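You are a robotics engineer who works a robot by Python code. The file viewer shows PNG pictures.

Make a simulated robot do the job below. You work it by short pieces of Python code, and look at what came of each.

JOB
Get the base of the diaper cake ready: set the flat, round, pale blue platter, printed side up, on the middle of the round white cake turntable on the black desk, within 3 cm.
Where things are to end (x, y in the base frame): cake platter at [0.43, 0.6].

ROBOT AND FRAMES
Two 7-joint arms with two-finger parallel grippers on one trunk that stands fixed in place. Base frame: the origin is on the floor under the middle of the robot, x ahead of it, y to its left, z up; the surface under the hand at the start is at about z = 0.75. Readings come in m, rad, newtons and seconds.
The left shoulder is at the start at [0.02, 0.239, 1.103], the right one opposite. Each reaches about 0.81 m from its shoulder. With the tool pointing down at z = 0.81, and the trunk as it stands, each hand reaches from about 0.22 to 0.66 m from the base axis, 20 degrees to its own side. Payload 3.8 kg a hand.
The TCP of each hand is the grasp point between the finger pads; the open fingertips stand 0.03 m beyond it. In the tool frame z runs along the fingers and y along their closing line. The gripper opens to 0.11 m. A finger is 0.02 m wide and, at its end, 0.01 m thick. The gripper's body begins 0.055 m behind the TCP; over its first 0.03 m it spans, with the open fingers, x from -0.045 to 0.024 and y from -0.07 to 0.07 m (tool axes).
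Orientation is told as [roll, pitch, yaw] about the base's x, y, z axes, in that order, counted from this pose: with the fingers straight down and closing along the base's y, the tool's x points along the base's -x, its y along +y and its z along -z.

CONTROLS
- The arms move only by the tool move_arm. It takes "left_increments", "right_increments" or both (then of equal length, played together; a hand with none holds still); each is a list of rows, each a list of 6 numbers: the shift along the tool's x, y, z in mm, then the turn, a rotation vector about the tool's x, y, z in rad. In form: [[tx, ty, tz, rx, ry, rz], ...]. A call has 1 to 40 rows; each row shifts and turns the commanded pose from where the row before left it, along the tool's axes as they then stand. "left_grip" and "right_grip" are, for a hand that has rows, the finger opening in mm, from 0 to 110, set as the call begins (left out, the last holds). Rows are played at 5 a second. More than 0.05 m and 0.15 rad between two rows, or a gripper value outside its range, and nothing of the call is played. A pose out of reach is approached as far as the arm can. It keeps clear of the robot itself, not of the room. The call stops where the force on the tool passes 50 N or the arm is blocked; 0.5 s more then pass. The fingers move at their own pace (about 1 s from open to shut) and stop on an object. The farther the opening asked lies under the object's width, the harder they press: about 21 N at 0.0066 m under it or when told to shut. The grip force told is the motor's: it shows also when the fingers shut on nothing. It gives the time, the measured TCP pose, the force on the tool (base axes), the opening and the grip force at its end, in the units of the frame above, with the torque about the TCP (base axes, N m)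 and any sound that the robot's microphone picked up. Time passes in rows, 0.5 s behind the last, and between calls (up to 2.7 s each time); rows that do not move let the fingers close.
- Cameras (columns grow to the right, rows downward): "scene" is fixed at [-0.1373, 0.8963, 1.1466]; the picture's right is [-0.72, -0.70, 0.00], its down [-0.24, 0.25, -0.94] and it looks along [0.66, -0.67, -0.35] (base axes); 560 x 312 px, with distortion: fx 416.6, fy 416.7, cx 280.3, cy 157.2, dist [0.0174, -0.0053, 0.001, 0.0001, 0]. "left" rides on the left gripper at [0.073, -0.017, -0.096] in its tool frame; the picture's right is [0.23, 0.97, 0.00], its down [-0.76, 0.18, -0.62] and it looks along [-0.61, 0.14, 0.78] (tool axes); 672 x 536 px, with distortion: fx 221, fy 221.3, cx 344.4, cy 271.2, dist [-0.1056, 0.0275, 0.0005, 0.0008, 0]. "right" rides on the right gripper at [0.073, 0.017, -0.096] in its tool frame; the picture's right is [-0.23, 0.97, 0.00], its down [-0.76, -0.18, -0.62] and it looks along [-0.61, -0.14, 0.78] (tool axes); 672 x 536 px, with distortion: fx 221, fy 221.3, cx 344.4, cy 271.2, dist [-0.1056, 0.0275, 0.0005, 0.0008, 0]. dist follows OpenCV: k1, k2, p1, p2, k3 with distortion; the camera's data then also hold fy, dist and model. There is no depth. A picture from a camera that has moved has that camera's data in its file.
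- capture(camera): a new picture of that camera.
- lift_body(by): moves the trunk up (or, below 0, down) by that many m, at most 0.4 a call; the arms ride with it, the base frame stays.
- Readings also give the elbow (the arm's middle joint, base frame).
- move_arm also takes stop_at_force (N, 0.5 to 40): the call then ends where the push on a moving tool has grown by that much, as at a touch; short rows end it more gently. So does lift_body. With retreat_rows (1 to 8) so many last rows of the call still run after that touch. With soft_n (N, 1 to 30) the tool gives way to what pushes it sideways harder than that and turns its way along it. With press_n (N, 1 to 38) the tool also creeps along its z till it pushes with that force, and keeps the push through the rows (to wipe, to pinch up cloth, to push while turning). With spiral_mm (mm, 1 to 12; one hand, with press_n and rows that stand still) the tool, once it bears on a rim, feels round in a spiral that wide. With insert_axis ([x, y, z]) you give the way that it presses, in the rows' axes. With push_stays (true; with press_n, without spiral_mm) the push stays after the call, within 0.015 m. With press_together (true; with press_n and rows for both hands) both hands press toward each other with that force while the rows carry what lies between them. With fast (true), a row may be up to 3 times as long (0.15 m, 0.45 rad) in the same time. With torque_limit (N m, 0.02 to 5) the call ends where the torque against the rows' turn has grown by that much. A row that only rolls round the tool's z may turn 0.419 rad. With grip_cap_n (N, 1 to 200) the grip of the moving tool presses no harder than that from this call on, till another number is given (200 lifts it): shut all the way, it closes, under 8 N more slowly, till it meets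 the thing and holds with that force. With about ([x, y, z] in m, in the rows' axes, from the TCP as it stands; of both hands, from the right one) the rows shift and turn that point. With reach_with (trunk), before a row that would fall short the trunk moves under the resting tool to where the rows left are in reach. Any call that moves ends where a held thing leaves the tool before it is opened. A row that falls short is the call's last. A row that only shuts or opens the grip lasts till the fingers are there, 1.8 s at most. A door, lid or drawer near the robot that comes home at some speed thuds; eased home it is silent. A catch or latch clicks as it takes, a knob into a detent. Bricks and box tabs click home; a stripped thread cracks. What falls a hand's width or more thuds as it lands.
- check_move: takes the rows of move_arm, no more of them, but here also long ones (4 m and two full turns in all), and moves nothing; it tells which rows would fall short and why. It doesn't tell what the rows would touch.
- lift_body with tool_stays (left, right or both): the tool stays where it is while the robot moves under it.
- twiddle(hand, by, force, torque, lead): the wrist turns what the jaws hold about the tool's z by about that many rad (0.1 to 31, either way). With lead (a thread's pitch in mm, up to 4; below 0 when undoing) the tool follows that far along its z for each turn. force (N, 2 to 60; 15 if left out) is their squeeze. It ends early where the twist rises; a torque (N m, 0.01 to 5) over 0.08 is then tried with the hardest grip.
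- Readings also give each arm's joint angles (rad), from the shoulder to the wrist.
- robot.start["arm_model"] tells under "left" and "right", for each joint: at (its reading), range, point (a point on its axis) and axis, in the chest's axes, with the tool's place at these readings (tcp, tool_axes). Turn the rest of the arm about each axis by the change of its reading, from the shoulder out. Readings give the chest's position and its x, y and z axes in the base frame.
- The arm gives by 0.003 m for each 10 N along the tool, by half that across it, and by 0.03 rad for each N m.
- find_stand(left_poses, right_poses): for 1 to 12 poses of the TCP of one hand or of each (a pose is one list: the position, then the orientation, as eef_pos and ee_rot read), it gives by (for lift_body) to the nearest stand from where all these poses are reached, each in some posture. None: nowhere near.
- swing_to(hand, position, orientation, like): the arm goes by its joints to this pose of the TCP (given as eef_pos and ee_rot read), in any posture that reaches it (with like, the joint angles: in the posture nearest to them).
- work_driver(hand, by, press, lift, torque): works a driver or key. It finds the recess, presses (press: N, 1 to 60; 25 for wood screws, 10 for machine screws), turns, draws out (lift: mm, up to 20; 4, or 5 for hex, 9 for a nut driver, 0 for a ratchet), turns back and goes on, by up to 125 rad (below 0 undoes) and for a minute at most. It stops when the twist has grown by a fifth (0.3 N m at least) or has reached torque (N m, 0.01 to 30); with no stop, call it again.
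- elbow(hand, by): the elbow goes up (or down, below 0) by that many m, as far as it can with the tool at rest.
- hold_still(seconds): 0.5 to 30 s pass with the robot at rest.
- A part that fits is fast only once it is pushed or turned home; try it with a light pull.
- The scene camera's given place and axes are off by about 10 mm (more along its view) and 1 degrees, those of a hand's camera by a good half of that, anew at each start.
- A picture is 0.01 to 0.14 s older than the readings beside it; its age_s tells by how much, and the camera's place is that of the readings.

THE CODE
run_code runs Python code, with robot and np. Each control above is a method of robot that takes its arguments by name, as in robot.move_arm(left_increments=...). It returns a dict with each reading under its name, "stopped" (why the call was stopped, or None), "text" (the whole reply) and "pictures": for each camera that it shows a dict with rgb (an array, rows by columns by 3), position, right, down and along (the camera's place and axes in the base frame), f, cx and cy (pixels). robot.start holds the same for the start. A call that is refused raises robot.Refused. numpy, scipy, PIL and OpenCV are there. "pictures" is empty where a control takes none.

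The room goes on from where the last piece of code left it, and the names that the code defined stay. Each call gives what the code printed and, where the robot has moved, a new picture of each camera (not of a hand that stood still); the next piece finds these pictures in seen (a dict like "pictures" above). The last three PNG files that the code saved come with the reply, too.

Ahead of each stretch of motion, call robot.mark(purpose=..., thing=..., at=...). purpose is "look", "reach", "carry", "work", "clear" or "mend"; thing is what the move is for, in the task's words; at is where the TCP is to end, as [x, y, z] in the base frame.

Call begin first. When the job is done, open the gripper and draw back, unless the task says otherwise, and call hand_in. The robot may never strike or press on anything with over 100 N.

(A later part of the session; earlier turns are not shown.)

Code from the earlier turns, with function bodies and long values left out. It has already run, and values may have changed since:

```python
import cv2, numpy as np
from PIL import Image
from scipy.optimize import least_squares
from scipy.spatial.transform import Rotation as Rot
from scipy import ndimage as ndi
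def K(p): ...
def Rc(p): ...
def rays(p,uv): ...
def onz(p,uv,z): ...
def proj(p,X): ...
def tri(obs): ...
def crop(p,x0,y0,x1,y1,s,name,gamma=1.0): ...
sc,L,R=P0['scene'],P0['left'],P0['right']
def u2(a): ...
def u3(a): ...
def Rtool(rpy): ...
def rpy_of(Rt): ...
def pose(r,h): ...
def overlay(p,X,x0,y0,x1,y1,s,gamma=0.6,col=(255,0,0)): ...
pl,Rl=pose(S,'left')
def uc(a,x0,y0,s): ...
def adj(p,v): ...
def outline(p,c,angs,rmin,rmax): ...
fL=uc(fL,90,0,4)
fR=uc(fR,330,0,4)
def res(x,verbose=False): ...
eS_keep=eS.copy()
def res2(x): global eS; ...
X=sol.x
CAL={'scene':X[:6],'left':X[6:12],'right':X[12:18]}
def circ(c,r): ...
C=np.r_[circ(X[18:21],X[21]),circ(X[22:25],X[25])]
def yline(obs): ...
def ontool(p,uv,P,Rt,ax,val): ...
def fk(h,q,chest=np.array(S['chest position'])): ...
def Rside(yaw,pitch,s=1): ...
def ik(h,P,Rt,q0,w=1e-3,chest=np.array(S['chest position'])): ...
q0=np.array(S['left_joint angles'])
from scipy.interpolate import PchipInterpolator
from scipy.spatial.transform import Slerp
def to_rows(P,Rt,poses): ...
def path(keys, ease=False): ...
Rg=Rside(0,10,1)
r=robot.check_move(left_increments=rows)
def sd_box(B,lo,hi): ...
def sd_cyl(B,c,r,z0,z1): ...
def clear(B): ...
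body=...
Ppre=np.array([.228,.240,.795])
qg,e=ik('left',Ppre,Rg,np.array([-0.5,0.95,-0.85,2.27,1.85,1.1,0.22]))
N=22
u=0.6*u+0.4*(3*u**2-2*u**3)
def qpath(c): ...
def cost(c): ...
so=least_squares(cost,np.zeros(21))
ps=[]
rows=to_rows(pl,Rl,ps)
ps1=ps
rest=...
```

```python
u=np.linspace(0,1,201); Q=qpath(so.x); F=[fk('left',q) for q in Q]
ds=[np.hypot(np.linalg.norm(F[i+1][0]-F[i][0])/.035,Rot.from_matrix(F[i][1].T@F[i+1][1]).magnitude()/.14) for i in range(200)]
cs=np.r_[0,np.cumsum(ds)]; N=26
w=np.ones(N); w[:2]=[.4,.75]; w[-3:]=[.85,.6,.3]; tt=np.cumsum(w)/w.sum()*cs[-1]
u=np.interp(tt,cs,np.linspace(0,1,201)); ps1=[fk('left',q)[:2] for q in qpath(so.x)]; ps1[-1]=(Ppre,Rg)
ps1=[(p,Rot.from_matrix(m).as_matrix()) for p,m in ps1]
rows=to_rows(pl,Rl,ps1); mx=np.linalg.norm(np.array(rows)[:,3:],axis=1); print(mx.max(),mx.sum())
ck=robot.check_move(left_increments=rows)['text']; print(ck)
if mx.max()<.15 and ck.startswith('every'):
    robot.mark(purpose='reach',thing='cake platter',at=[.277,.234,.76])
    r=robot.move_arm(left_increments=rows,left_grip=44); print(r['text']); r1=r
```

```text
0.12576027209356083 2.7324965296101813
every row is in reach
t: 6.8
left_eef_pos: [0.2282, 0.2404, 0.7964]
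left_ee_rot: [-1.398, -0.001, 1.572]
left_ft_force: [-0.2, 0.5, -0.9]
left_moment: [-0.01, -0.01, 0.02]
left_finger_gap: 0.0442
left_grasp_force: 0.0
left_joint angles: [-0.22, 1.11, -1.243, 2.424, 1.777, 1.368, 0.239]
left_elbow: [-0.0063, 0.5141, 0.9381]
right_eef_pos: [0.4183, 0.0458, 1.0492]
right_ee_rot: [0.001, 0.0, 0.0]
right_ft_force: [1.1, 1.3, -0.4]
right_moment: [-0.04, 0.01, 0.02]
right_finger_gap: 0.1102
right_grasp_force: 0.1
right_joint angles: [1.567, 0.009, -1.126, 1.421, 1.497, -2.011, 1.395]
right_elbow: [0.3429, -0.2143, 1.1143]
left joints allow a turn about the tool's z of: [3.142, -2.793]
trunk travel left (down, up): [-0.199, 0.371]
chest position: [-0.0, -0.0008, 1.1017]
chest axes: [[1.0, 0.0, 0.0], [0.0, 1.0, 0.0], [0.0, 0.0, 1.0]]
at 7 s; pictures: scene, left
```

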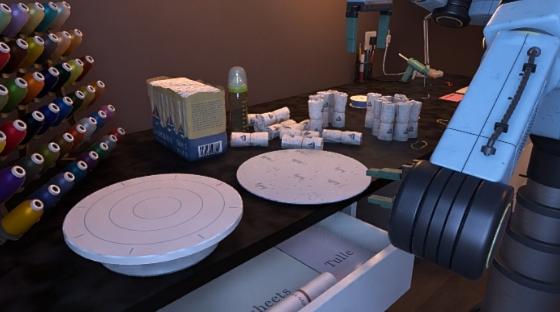

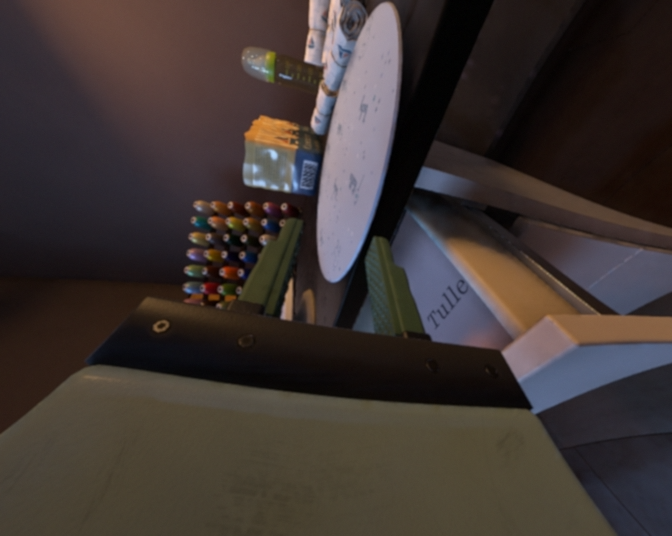

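```python
L1=dict(seen['left']); S1=seen['scene']
acc=[L1['rgb'].astype(float)]+[robot.capture(camera='left')['pictures']['left']['rgb'].astype(float) for _ in range(5)]
L1['rgb']=np.mean(acc,0)
l1=adj(L1,CAL['left']); s1=adj(S1,CAL['scene'])
ys=np.arange(0,.8,.02)
E=np.r_[np.c_[np.full(len(ys),.31),ys,np.full(len(ys),.75)],np.c_[np.full(len(ys),.31),ys,np.full(len(ys),.722)],[[.1628,.202,.711],[.178,.202,.711]]]
Image.fromarray(np.rot90(overlay(l1,np.r_[C[:60],E],280,0,600,400,4,0.45),-1)).save('a.png')
Image.fromarray(np.rot90(overlay(l1,[],300,0,480,320,5,0.35),-1)).save('b.png')
p1,R1=pose(r1,'left')
tp=np.array([[x,y,0.03] for x in(-.01,.01) for y in(-.032,-.022,.022,.032)])
Image.fromarray(overlay(s1,np.r_[C[:60],E,p1+tp@R1.T],280,140,430,250,9,0.5)).save('c.png')
```

```text
at 7 s; pictures: a.png, b.png, c.png
```

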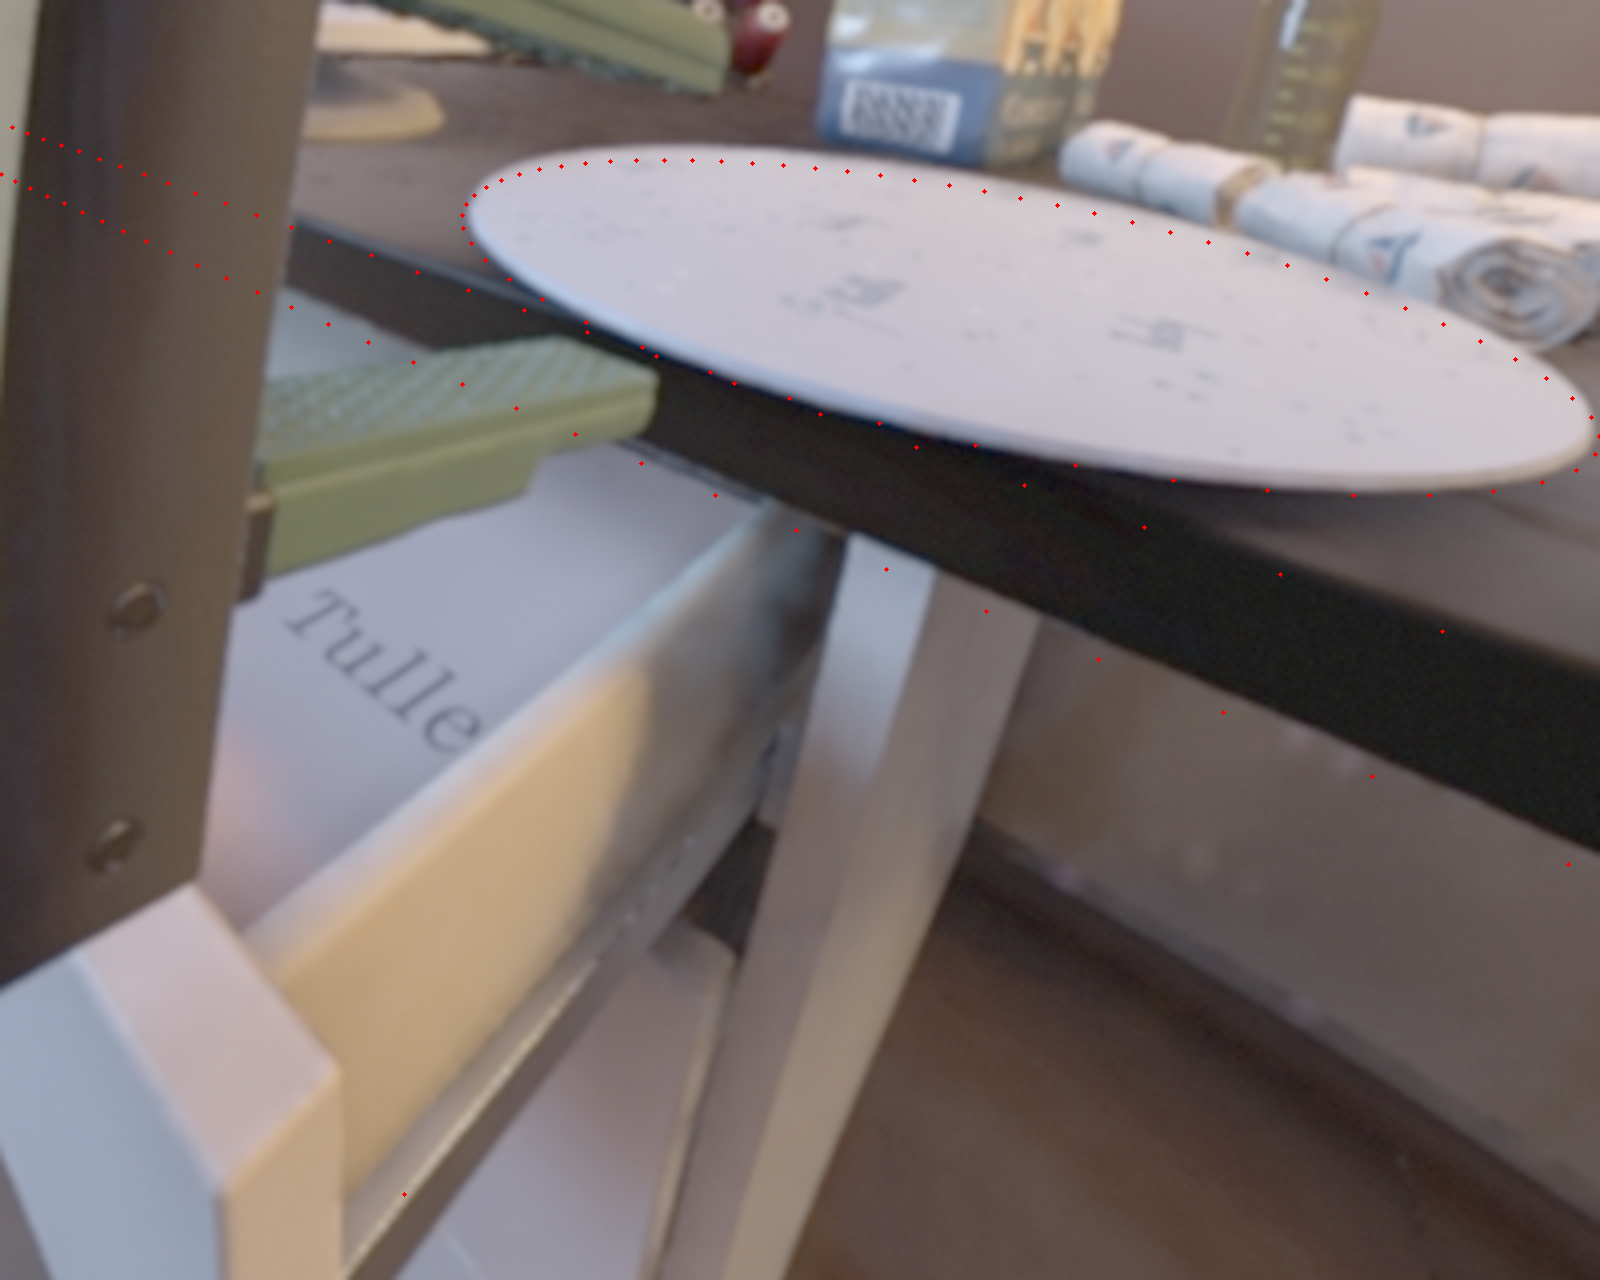

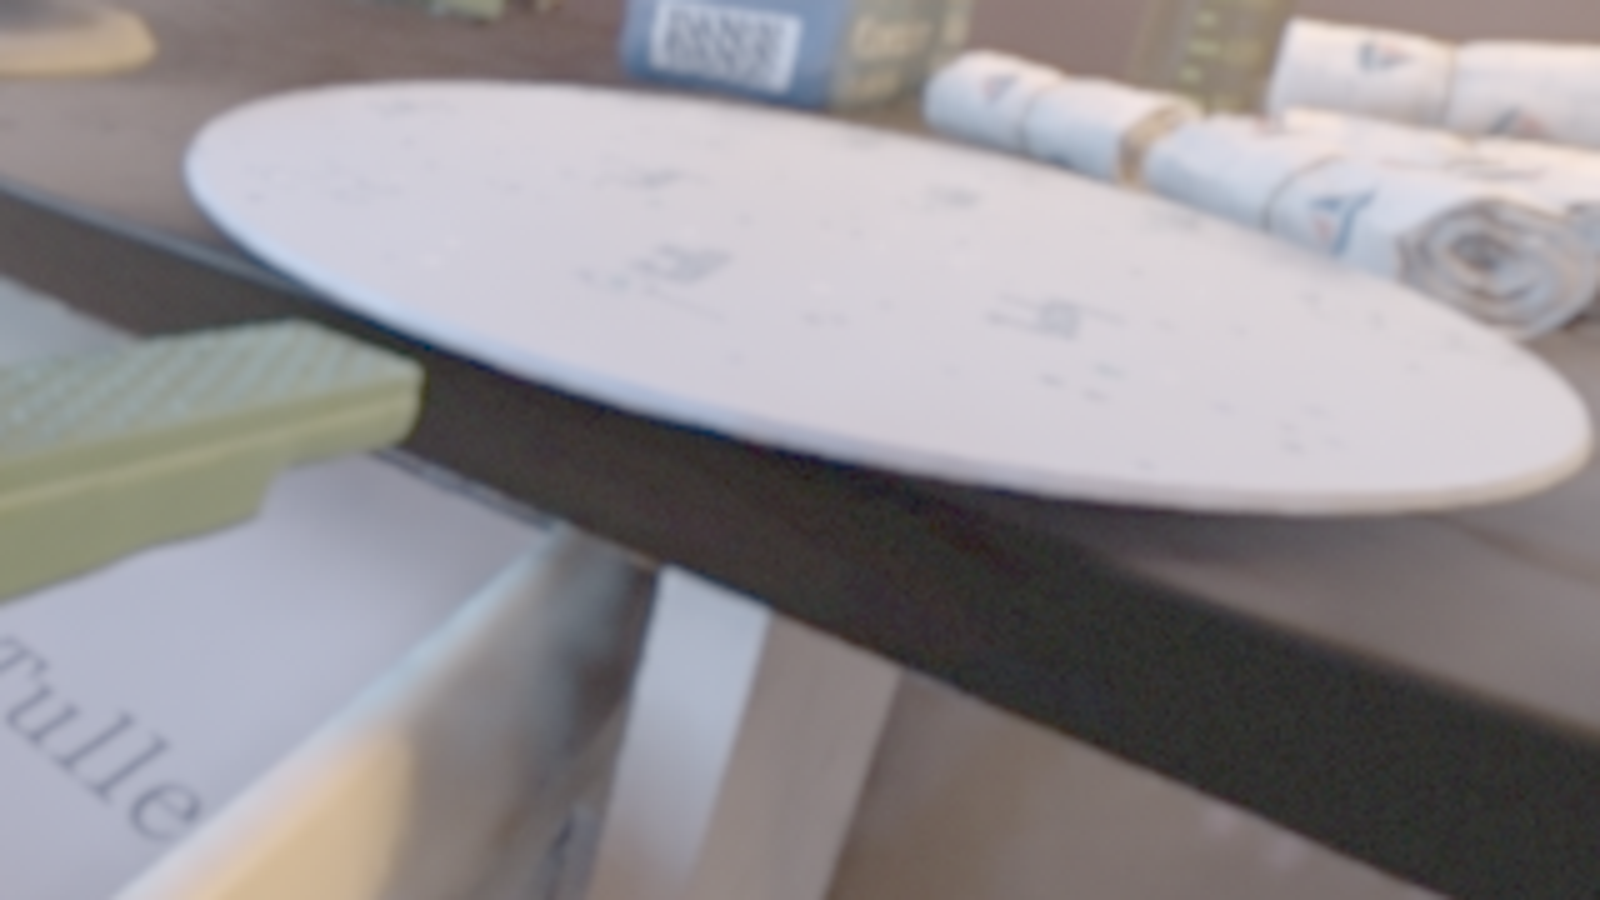

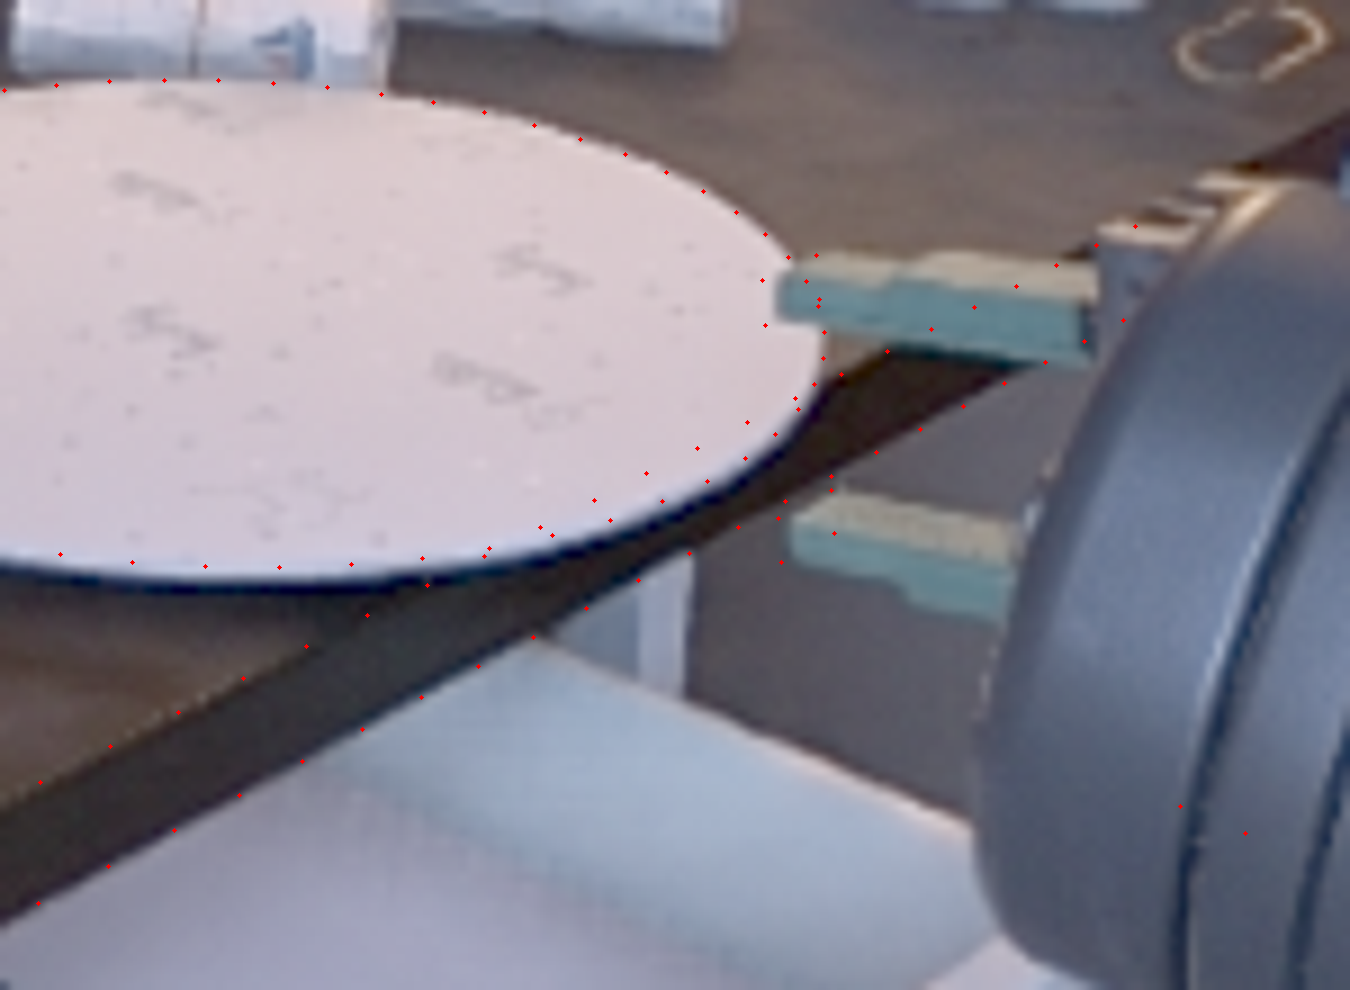

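```python
def ur(a,x0,y0,s,H=1600):
    a=np.array(a,float).reshape(-1,2); return uc(np.c_[a[:,1],H-1-a[:,0]],x0,y0,s)
hN=ur([(618,283),(432,260),(452,241),(1110,370),(737,358),(1145,465)],300,0,5); hi=[0,5,6,1,13,12]
def edge_near(p,uv,c,w=5):
    g=p['rgb'].astype(float).mean(2); out=[]
    for i,a in enumerate(uv):
        tg=uv[min(i+1,len(uv)-1)]-uv[max(i-1,0)]; n=np.array([tg[1],-tg[0]]); n/=np.linalg.norm(n)
        if n@(a-c)<0:n=-n
        r=np.arange(-w,w,.1); s=ndi.map_coordinates(g,[a[1]+r*n[1],a[0]+r*n[0]],order=3)
        out.append(a+n*r[np.argmin(np.gradient(ndi.gaussian_filter1d(s,4)))])
    return np.array(out)
def arc(c,r,a0,a1,st=6):
    t=np.radians(np.arange(a0,a1,st)); return np.c_[c[0]+r*np.cos(t),c[1]+r*np.sin(t),np.full(len(t),c[2])]
cc=proj(l1,X[18:21])[0]
nB=edge_near(L1,proj(l1,arc(X[18:21],X[21],150,250)),cc)
nT=edge_near(L1,proj(l1,arc(X[18:21]+[0,0,.004],X[21],60,115)),cc,3)
eN=ur([(330,226),(500,292),(1280,562),(1440,615),(1590,668)],280,0,4)
dN=ur([(338,1068),(225,1185)],280,0,4); dS=uc([(1270,657),(1305,678)],200,120,6); dL=uc([(1153,296),(1190,253)],200,0,3)
cN=ur([(660,375),(560,337)],280,0,4); corN=np.array([[.01,.0221,.03],[-.01,.0221,.03]])
cS1=uc([(779,318),(790,513),(843,490)],280,140,9); corS1=np.array([[-.01,-.0221,.03],[-.01,.0221,.03],[.01,.0221,.03]])
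def res3(x,verbose=False):
    s,l,r=adj(sc,x[:6]),adj(L,x[6:12]),adj(R,x[12:18]); n=adj(L1,x[6:12])
    cx,cy,z,rad,tx,ty,tz,tr,ex,es,thick,dz,fx0,fx1,fy,fz=x[18:34]
    o={'old':res2(x[:28])}
    o['h']=(proj(n,(onz(l,fL[hi],z)+onz(r,fR[hi],z))/2)-hN).ravel()/.6
    for nm,oo,zz in(('nB',nB,z-thick),('nT',nT,z)):
        cur=proj(n,arc([cx,cy,zz],rad,0,360,1.)); v=[]
        for a in oo:
            i=np.argmin(((cur-a)**2).sum(1)); tg=cur[(i+1)%360]-cur[i-1]; tg/=np.linalg.norm(tg); v.append(tg[0]*(a-cur[i])[1]-tg[1]*(a-cur[i])[0])
        o[nm]=np.array(v)/.7
    Xs=onz(s,eS_keep,dz); o['eS']=(Xs[:,0]-ex-es*(Xs[:,1]-.25))/.003
    Xs=onz(n,eN,dz); o['eN']=(Xs[:,0]-ex-es*(Xs[:,1]-.25))/.002
    D=np.array([[fx1,fy,fz],[fx0,fy,fz]])
    o['dN']=(proj(n,D)-dN).ravel()/1.; o['dS']=(proj(s,D)-dS).ravel()/1.; o['dL']=(onz(l,dL,fz)[:,0]-D[:,0])/.003
    o['cN']=(proj(n,p1+corN@R1.T)-cN).ravel(); o['cS1']=(proj(s,p1+corS1@R1.T)-cS1).ravel()/.8
    if verbose:
        for k,v in o.items(): print(k,np.round(np.sqrt(np.mean(v**2)),2),np.round(np.abs(v).max(),2))
    return np.concatenate(list(o.values()))
sol=least_squares(res3,np.r_[X[:28],.004,.752,.163,.18,.2,.715],loss='soft_l1',x_scale=.01); Y=sol.x; res3(Y,True)
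print(Y[:6],Y[6:12],Y[12:18]); print(dict(zip('cx cy z rad tx ty tz tr ex es thick dz fx0 fx1 fy fz'.split(),np.round(Y[18:],4).tolist())))
CAL={'scene':Y[:6],'left':Y[6:12],'right':Y[12:18]}
n=adj(L1,CAL['left'])
print('side top',ontool(n,ur([(270,975),(640,645)],280,0,4),np.zeros(3),np.eye(3),1,.23))
```

```text
old 0.63 3.96
h 0.55 1.34
nB 0.36 0.9
nT 1.0 1.69
eS 0.48 0.77
eN 0.77 1.37
dN 0.07 0.09
dS 0.44 0.67
dL 0.35 0.5
cN 1.08 1.37
cS1 0.72 1.19
[ 0.0173  0.0111  0.0099 -0.0123 -0.0185 -0.0086] [ 0.0031 -0.0006  0.0012 -0.0007  0.0071 -0.0158] [-0.0052 -0.0038 -0.0032 -0.0002  0.0038 -0.0011]
{'cx': 0.4372, 'cy': 0.2355, 'z': 0.7644, 'rad': 0.1513, 'tx': 0.4284, 'ty': 0.5965, 'tz': 0.8111, 'tr': 0.1397, 'ex': 0.3115, 'es': -0.0034, 'thick': 0.0033, 'dz': 0.7506, 'fx0': 0.1623, 'fx1': 0.1761, 'fy': 0.2132, 'fz': 0.7165}
side top [[0.1793 0.23   0.71  ]
 [0.2623 0.23   0.7123]]
at 7 s; pictures: none, as the robot has not moved
```

```python
R7=Rside(0,7); G=np.array([.279,.2355,.7665])
ps=path([(0,p1,R1),(3,[.246,.2365,.775],Rside(0,8)),(6,G,R7)])
robot.mark(purpose='reach',thing='cake platter',at=G.tolist())
r2=robot.move_arm(left_increments=to_rows(p1,R1,ps),stop_at_force=6); print(r2['text'])
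def avg(cam,n=5):
    ps_=[robot.capture(camera=cam)['pictures'][cam] for _ in range(n)]; p=dict(ps_[-1]); p['rgb']=np.mean([a['rgb'].astype(float) for a in ps_],0); return p
L2=avg('left'); n=adj(L2,CAL['left'])
C=np.r_[circ(Y[18:21],Y[21]),circ(Y[22:25],Y[25])]
E=np.r_[np.c_[np.full(len(ys),Y[26]),ys,np.full(len(ys),Y[29])],[[Y[30],Y[32],Y[33]],[Y[31],Y[32],Y[33]]]]
Image.fromarray(np.rot90(overlay(n,np.r_[C[:60],E],250,0,620,400,4,0.45),-1)).save('a.png')
Image.fromarray(overlay(adj(avg('scene'),CAL['scene']),C[:60],280,140,430,250,9,0.5)).save('c.png')
```

```text
t: 9.7
left_eef_pos: [0.2787, 0.2342, 0.7646]
left_ee_rot: [-1.442, 0.006, 1.572]
left_ft_force: [-0.4, -0.4, 0.9]
left_moment: [-0.02, -0.04, 0.02]
left_finger_gap: 0.0442
left_grasp_force: 0.1
left_joint angles: [-0.117, 1.011, -1.182, 2.258, 1.838, 1.271, 0.286]
left_elbow: [0.0103, 0.4967, 0.9092]
right_eef_pos: [0.4184, 0.0458, 1.0492]
right_ee_rot: [0.001, 0.0, 0.0]
right_ft_force: [-0.9, -0.2, 0.2]
right_moment: [-0.01, -0.01, -0.02]
right_finger_gap: 0.1102
right_grasp_force: 0.0
right_joint angles: [1.567, 0.009, -1.126, 1.421, 1.497, -2.011, 1.395]
right_elbow: [0.3429, -0.2143, 1.1143]
left joints allow a turn about the tool's z of: [3.316, -2.793]
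trunk travel left (down, up): [-0.199, 0.371]
chest position: [0.0001, -0.0008, 1.1017]
chest axes: [[1.0, 0.0, -0.0001], [0.0, 1.0, 0.0], [0.0001, 0.0, 1.0]]
at 10 s; pictures: scene, left, a.png, c.png
```

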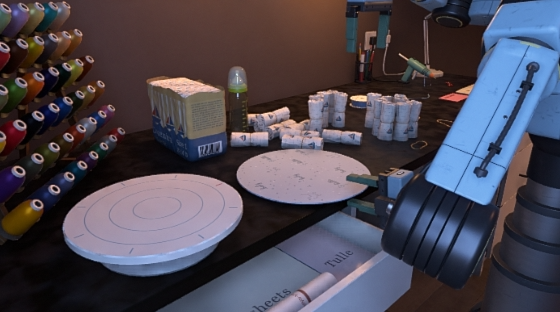

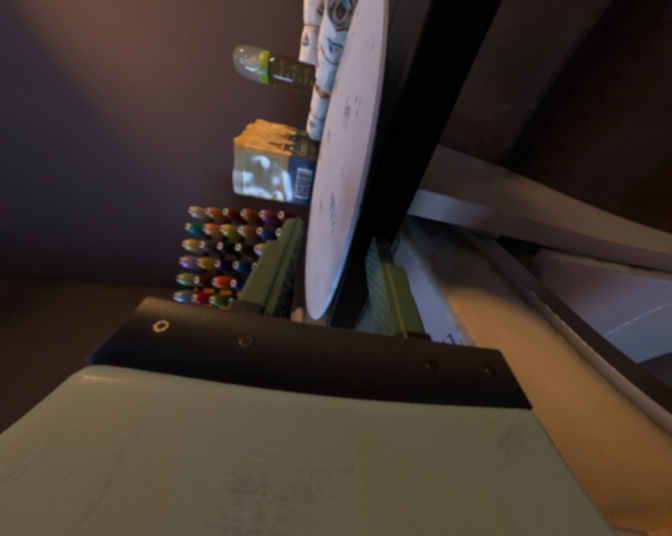

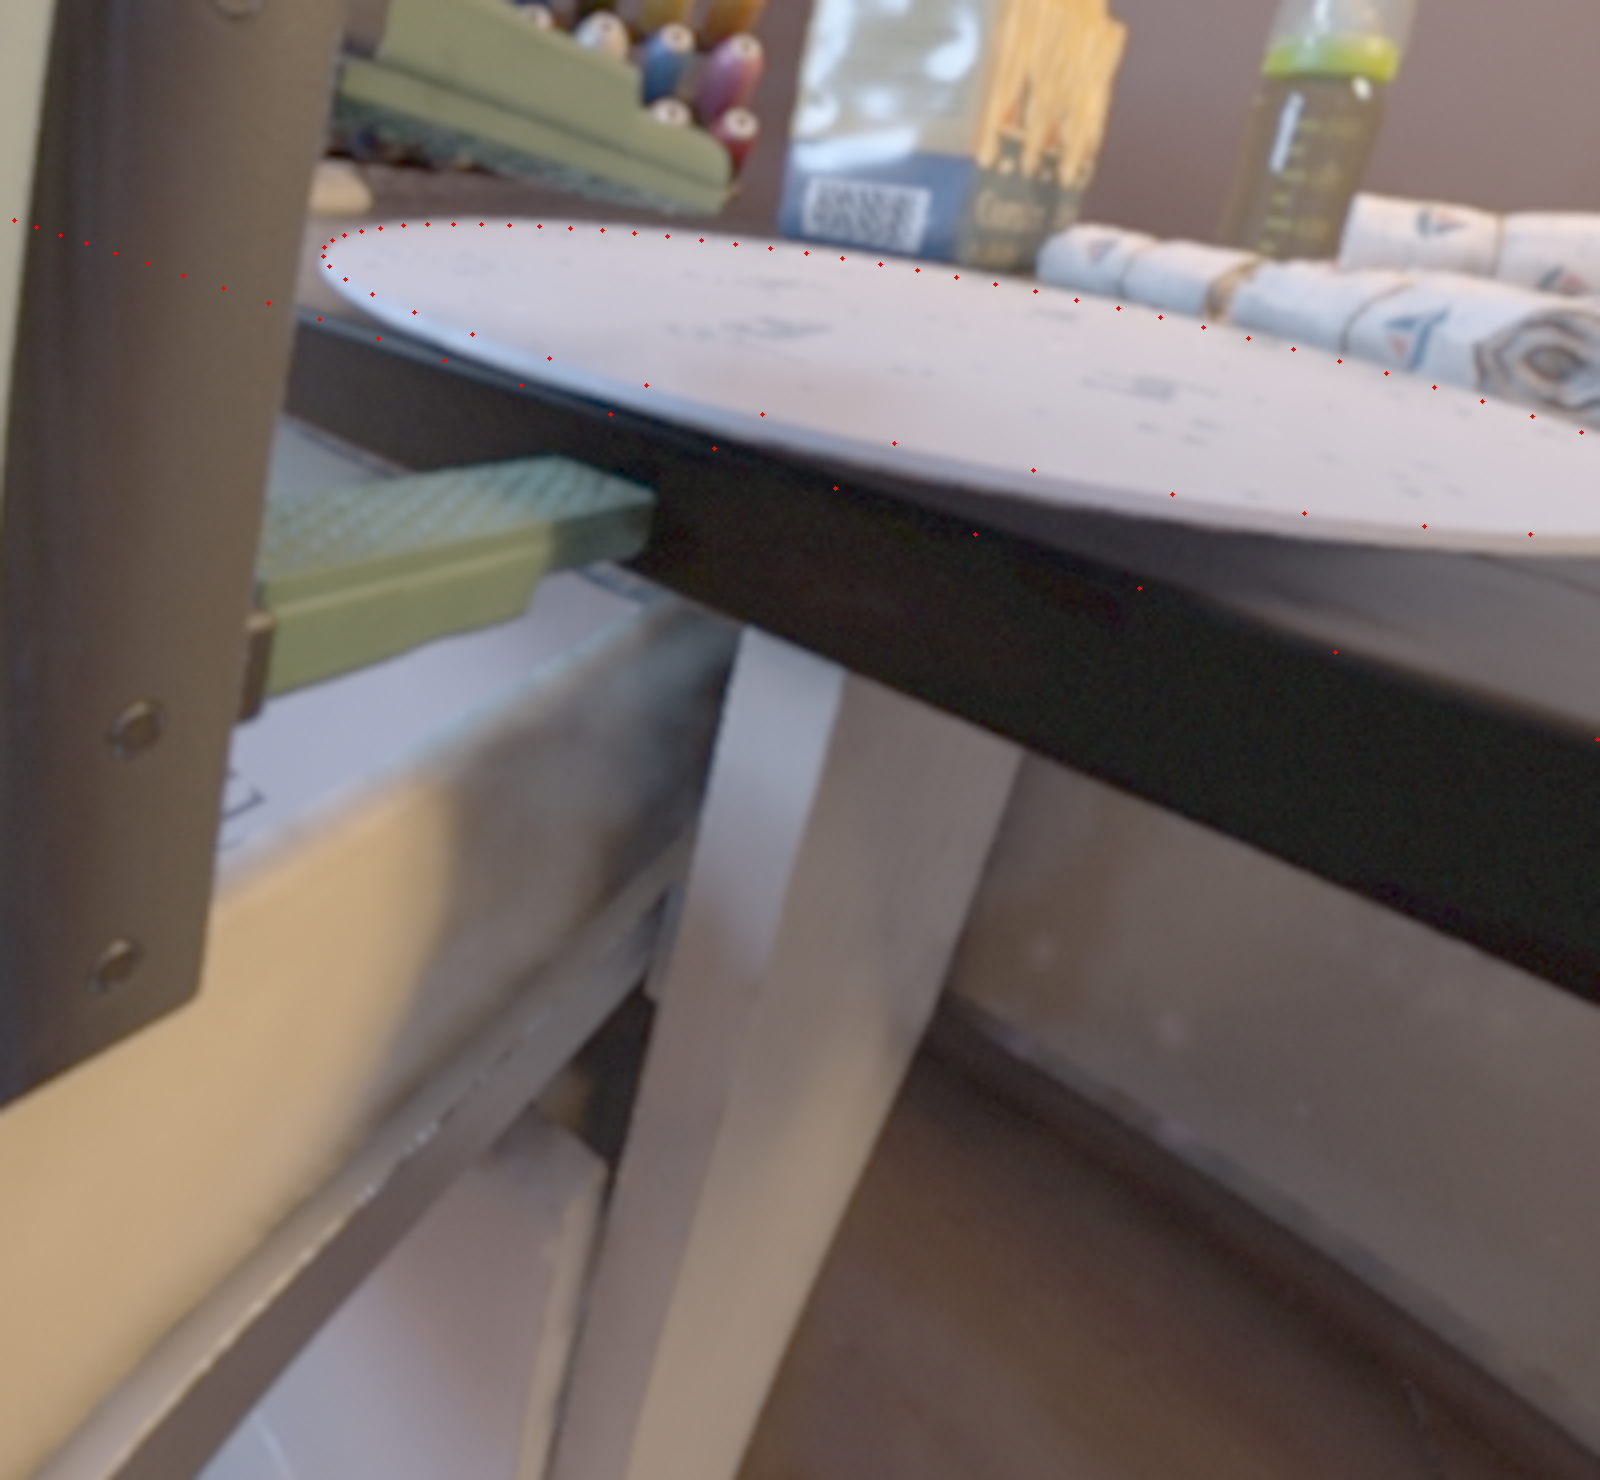

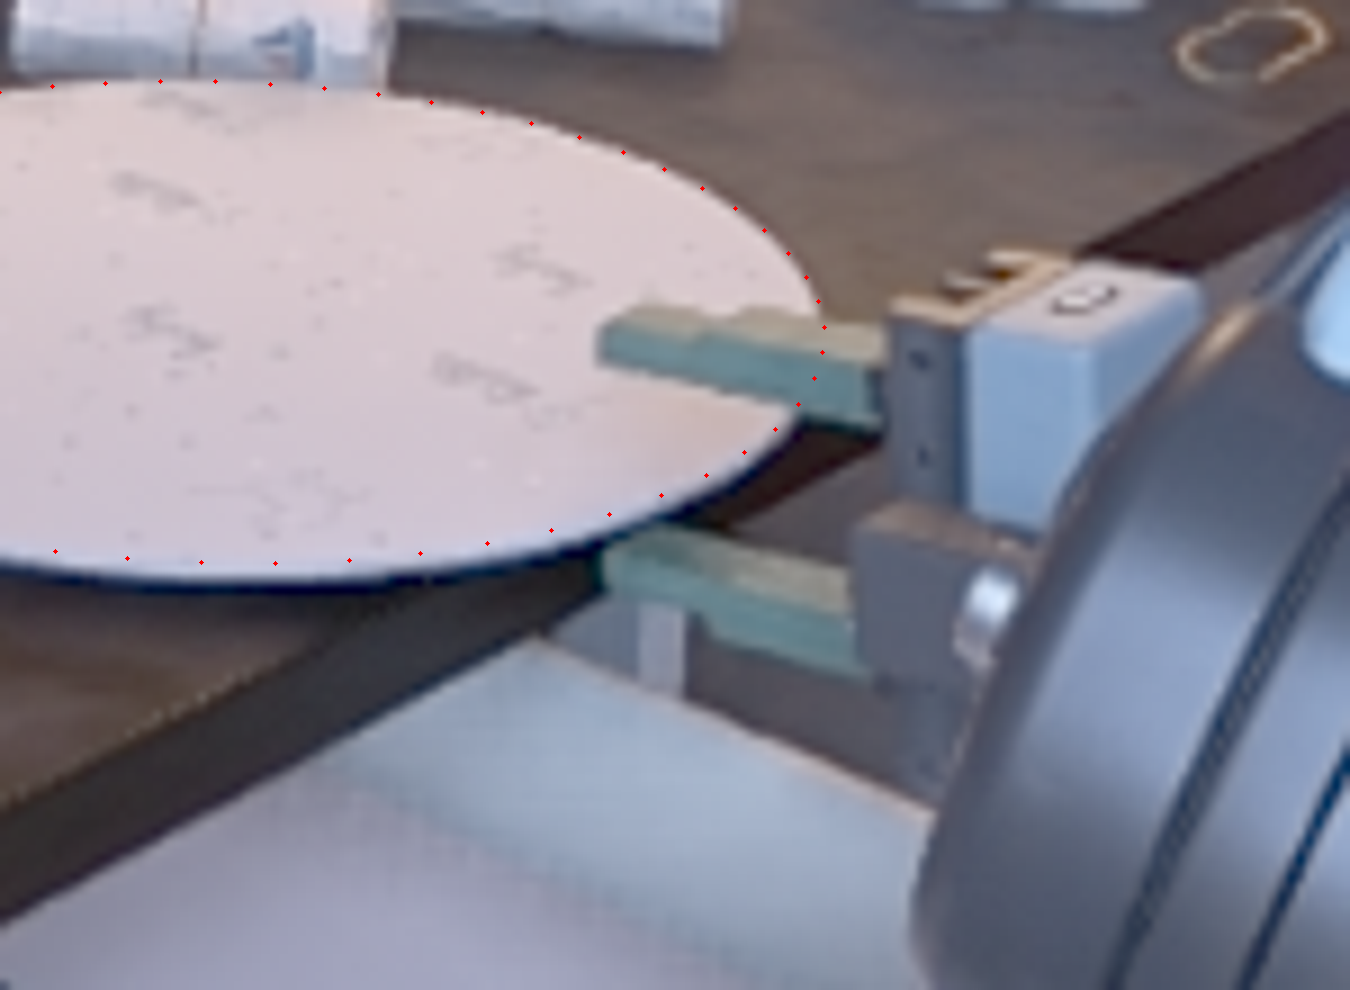

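```python
p2,R2=pose(r2,'left')
rows=to_rows(p2,R2,[(p2+[.0015,0,.001],R2)])+[[0]*6]*4
r3=robot.move_arm(left_increments=rows,left_grip=0); print(r3['text'])
L3=avg('left'); n=adj(L3,CAL['left'])
Image.fromarray(np.rot90(overlay(n,np.r_[C[:60],E],270,0,470,400,4,0.45),-1)).save('a.png')
Image.fromarray(overlay(adj(avg('scene'),CAL['scene']),C[:60],220,130,430,250,7,0.5)).save('c.png')
```

```text
t: 10.7
left_eef_pos: [0.2812, 0.2349, 0.7678]
left_ee_rot: [-1.461, 0.004, 1.572]
left_ft_force: [-0.3, 0.4, 0.2]
left_mean force: [-0.51, -0.09, 0.62]
left_moment: [0.02, -0.51, 0.01]
left_finger_gap: 0.0058
left_grasp_force: 20.8
left_joint angles: [-0.113, 1.007, -1.18, 2.25, 1.822, 1.271, 0.293]
left_elbow: [0.0097, 0.4952, 0.906]
right_eef_pos: [0.4182, 0.0458, 1.0493]
right_ee_rot: [0.001, 0.0, 0.0]
right_ft_force: [0.2, 0.8, -0.5]
right_mean force: [-0.06, -0.24, -0.04]
right_moment: [0.02, 0.0, 0.0]
right_finger_gap: 0.1102
right_grasp_force: 0.0
right_joint angles: [1.567, 0.009, -1.126, 1.421, 1.497, -2.011, 1.395]
right_elbow: [0.3429, -0.2143, 1.1143]
left joints allow a turn about the tool's z of: [3.316, -2.793]
trunk travel left (down, up): [-0.199, 0.371]
chest position: [-0.0001, -0.0008, 1.1017]
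chest axes: [[1.0, 0.0, 0.0001], [0.0, 1.0, 0.0], [-0.0001, 0.0, 1.0]]
at 11 s; pictures: scene, left, a.png, c.png
```

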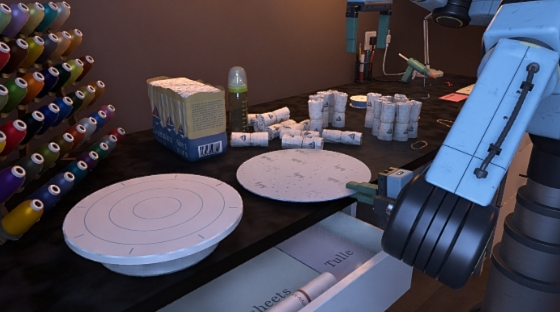

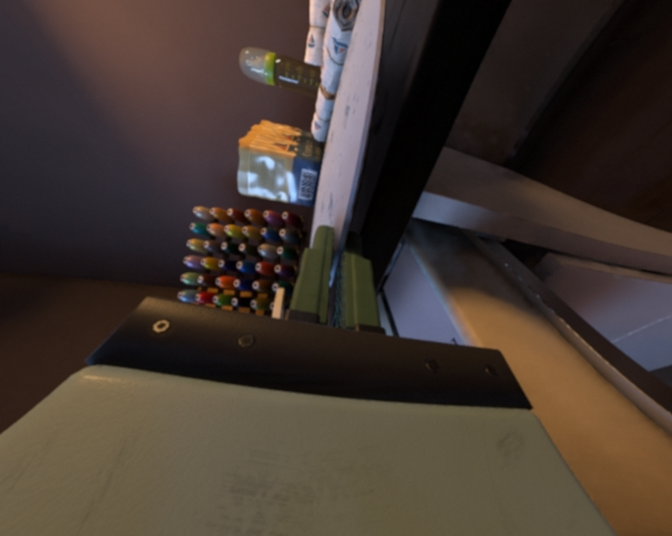

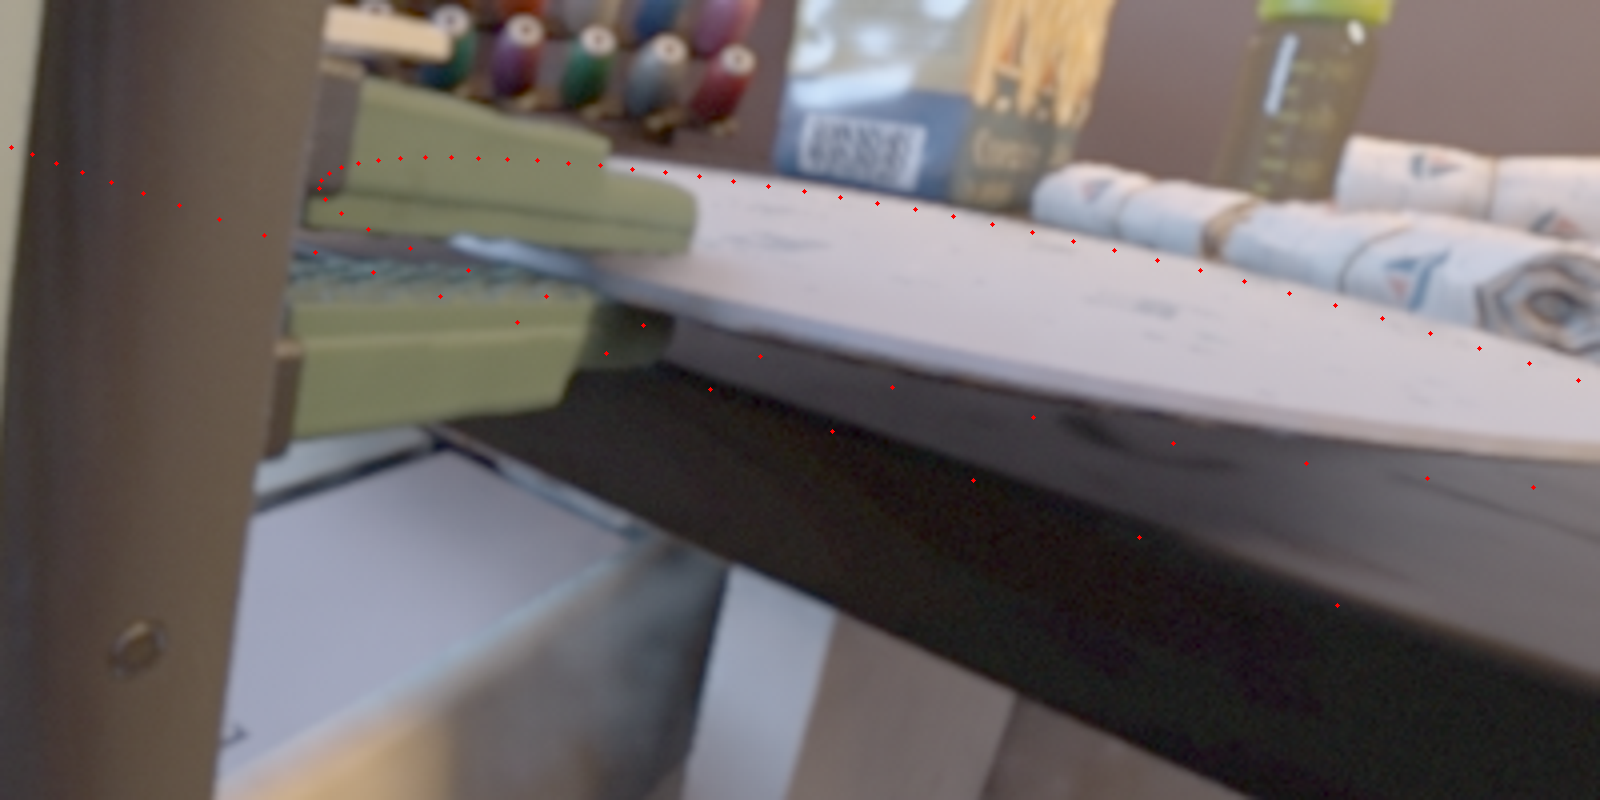

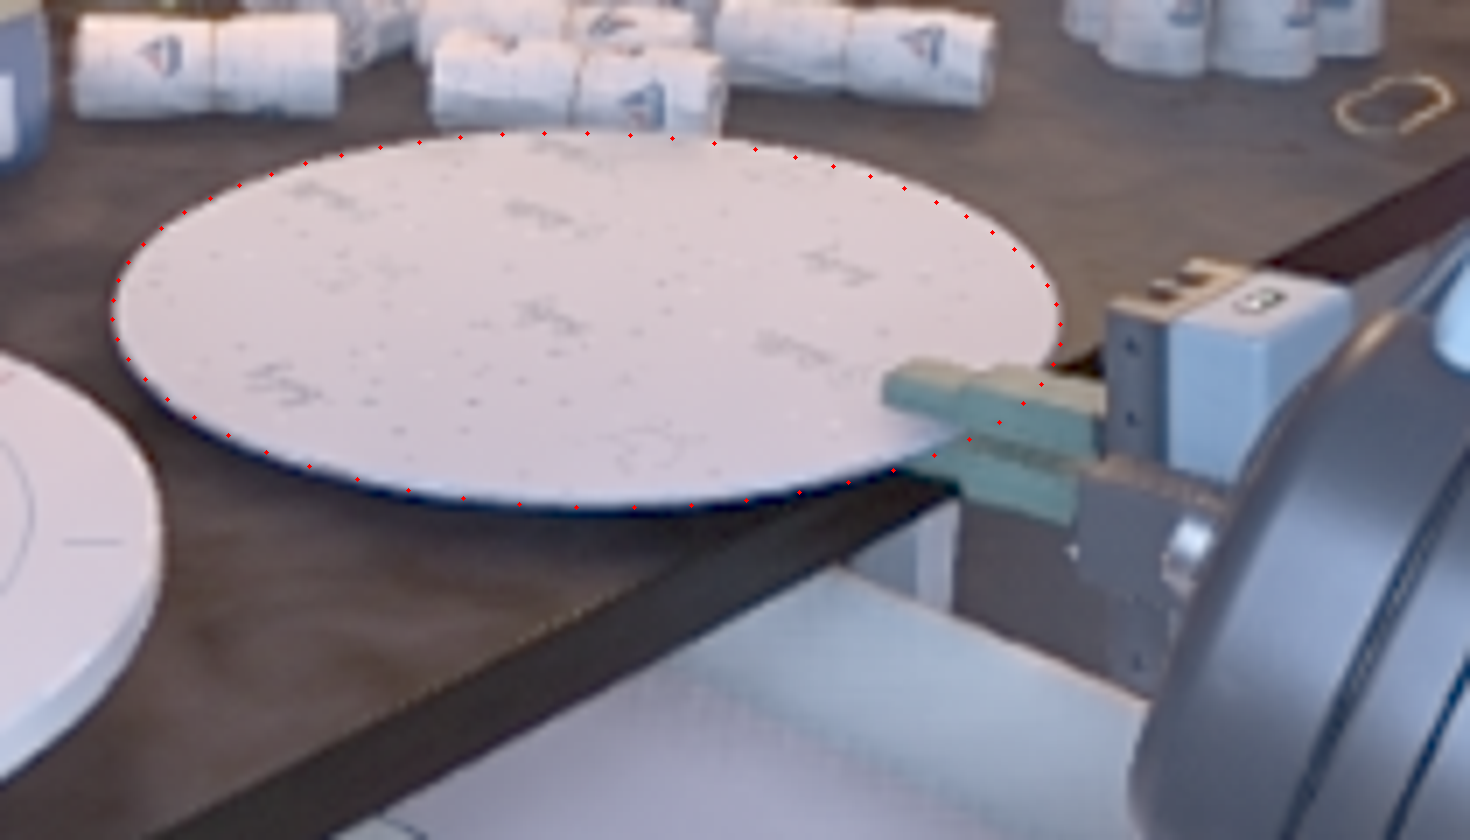

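```python
pc,Rcmd=p2+[.0015,0,.001],R2   # commanded pose
ps=path([(0,pc,Rcmd),(3,[.269,.238,.776],Rside(0,4)),(7,[.258,.243,.790],Rside(0,-1))])
robot.mark(purpose='carry',thing='cake platter',at=[.256,.597,.824])
r4=robot.move_arm(left_increments=to_rows(pc,Rcmd,ps)+[[0]*6]*3); print(r4['text']); pc,Rcmd=ps[-1]
L4=avg('left'); n=adj(L4,CAL['left']); S4=avg('scene')
Image.fromarray(np.rot90(overlay(n,E,270,0,470,400,4,0.45),-1)).save('a.png')
Image.fromarray(overlay(adj(S4,CAL['scene']),[],220,130,430,250,7,0.5)).save('c.png')
```

```text
t: 12.8
left_eef_pos: [0.2584, 0.2429, 0.7903]
left_ee_rot: [-1.587, -0.004, 1.567]
left_ft_force: [0.1, -0.3, -1.9]
left_mean force: [0.17, 0.0, -2.12]
left_moment: [-0.01, 0.38, -0.02]
left_finger_gap: 0.0041
left_grasp_force: 20.9
left_joint angles: [-0.173, 1.049, -1.199, 2.265, 1.63, 1.347, 0.363]
left_elbow: [-0.0007, 0.5075, 0.9188]
right_eef_pos: [0.4184, 0.0459, 1.0492]
right_ee_rot: [0.001, 0.0, 0.0]
right_ft_force: [0.5, 0.9, -0.9]
right_mean force: [-0.29, -0.18, 0.04]
right_moment: [0.04, 0.0, 0.01]
right_finger_gap: 0.1102
right_grasp_force: 0.1
right_joint angles: [1.567, 0.009, -1.126, 1.421, 1.497, -2.011, 1.395]
right_elbow: [0.3429, -0.2143, 1.1143]
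left joints allow a turn about the tool's z of: [3.316, -2.618]
trunk travel left (down, up): [-0.199, 0.371]
chest position: [0.0001, -0.0007, 1.1017]
chest axes: [[1.0, 0.0, -0.0001], [0.0, 1.0, -0.0001], [0.0001, 0.0001, 1.0]]
at 13 s; pictures: scene, left, a.png, c.png
```

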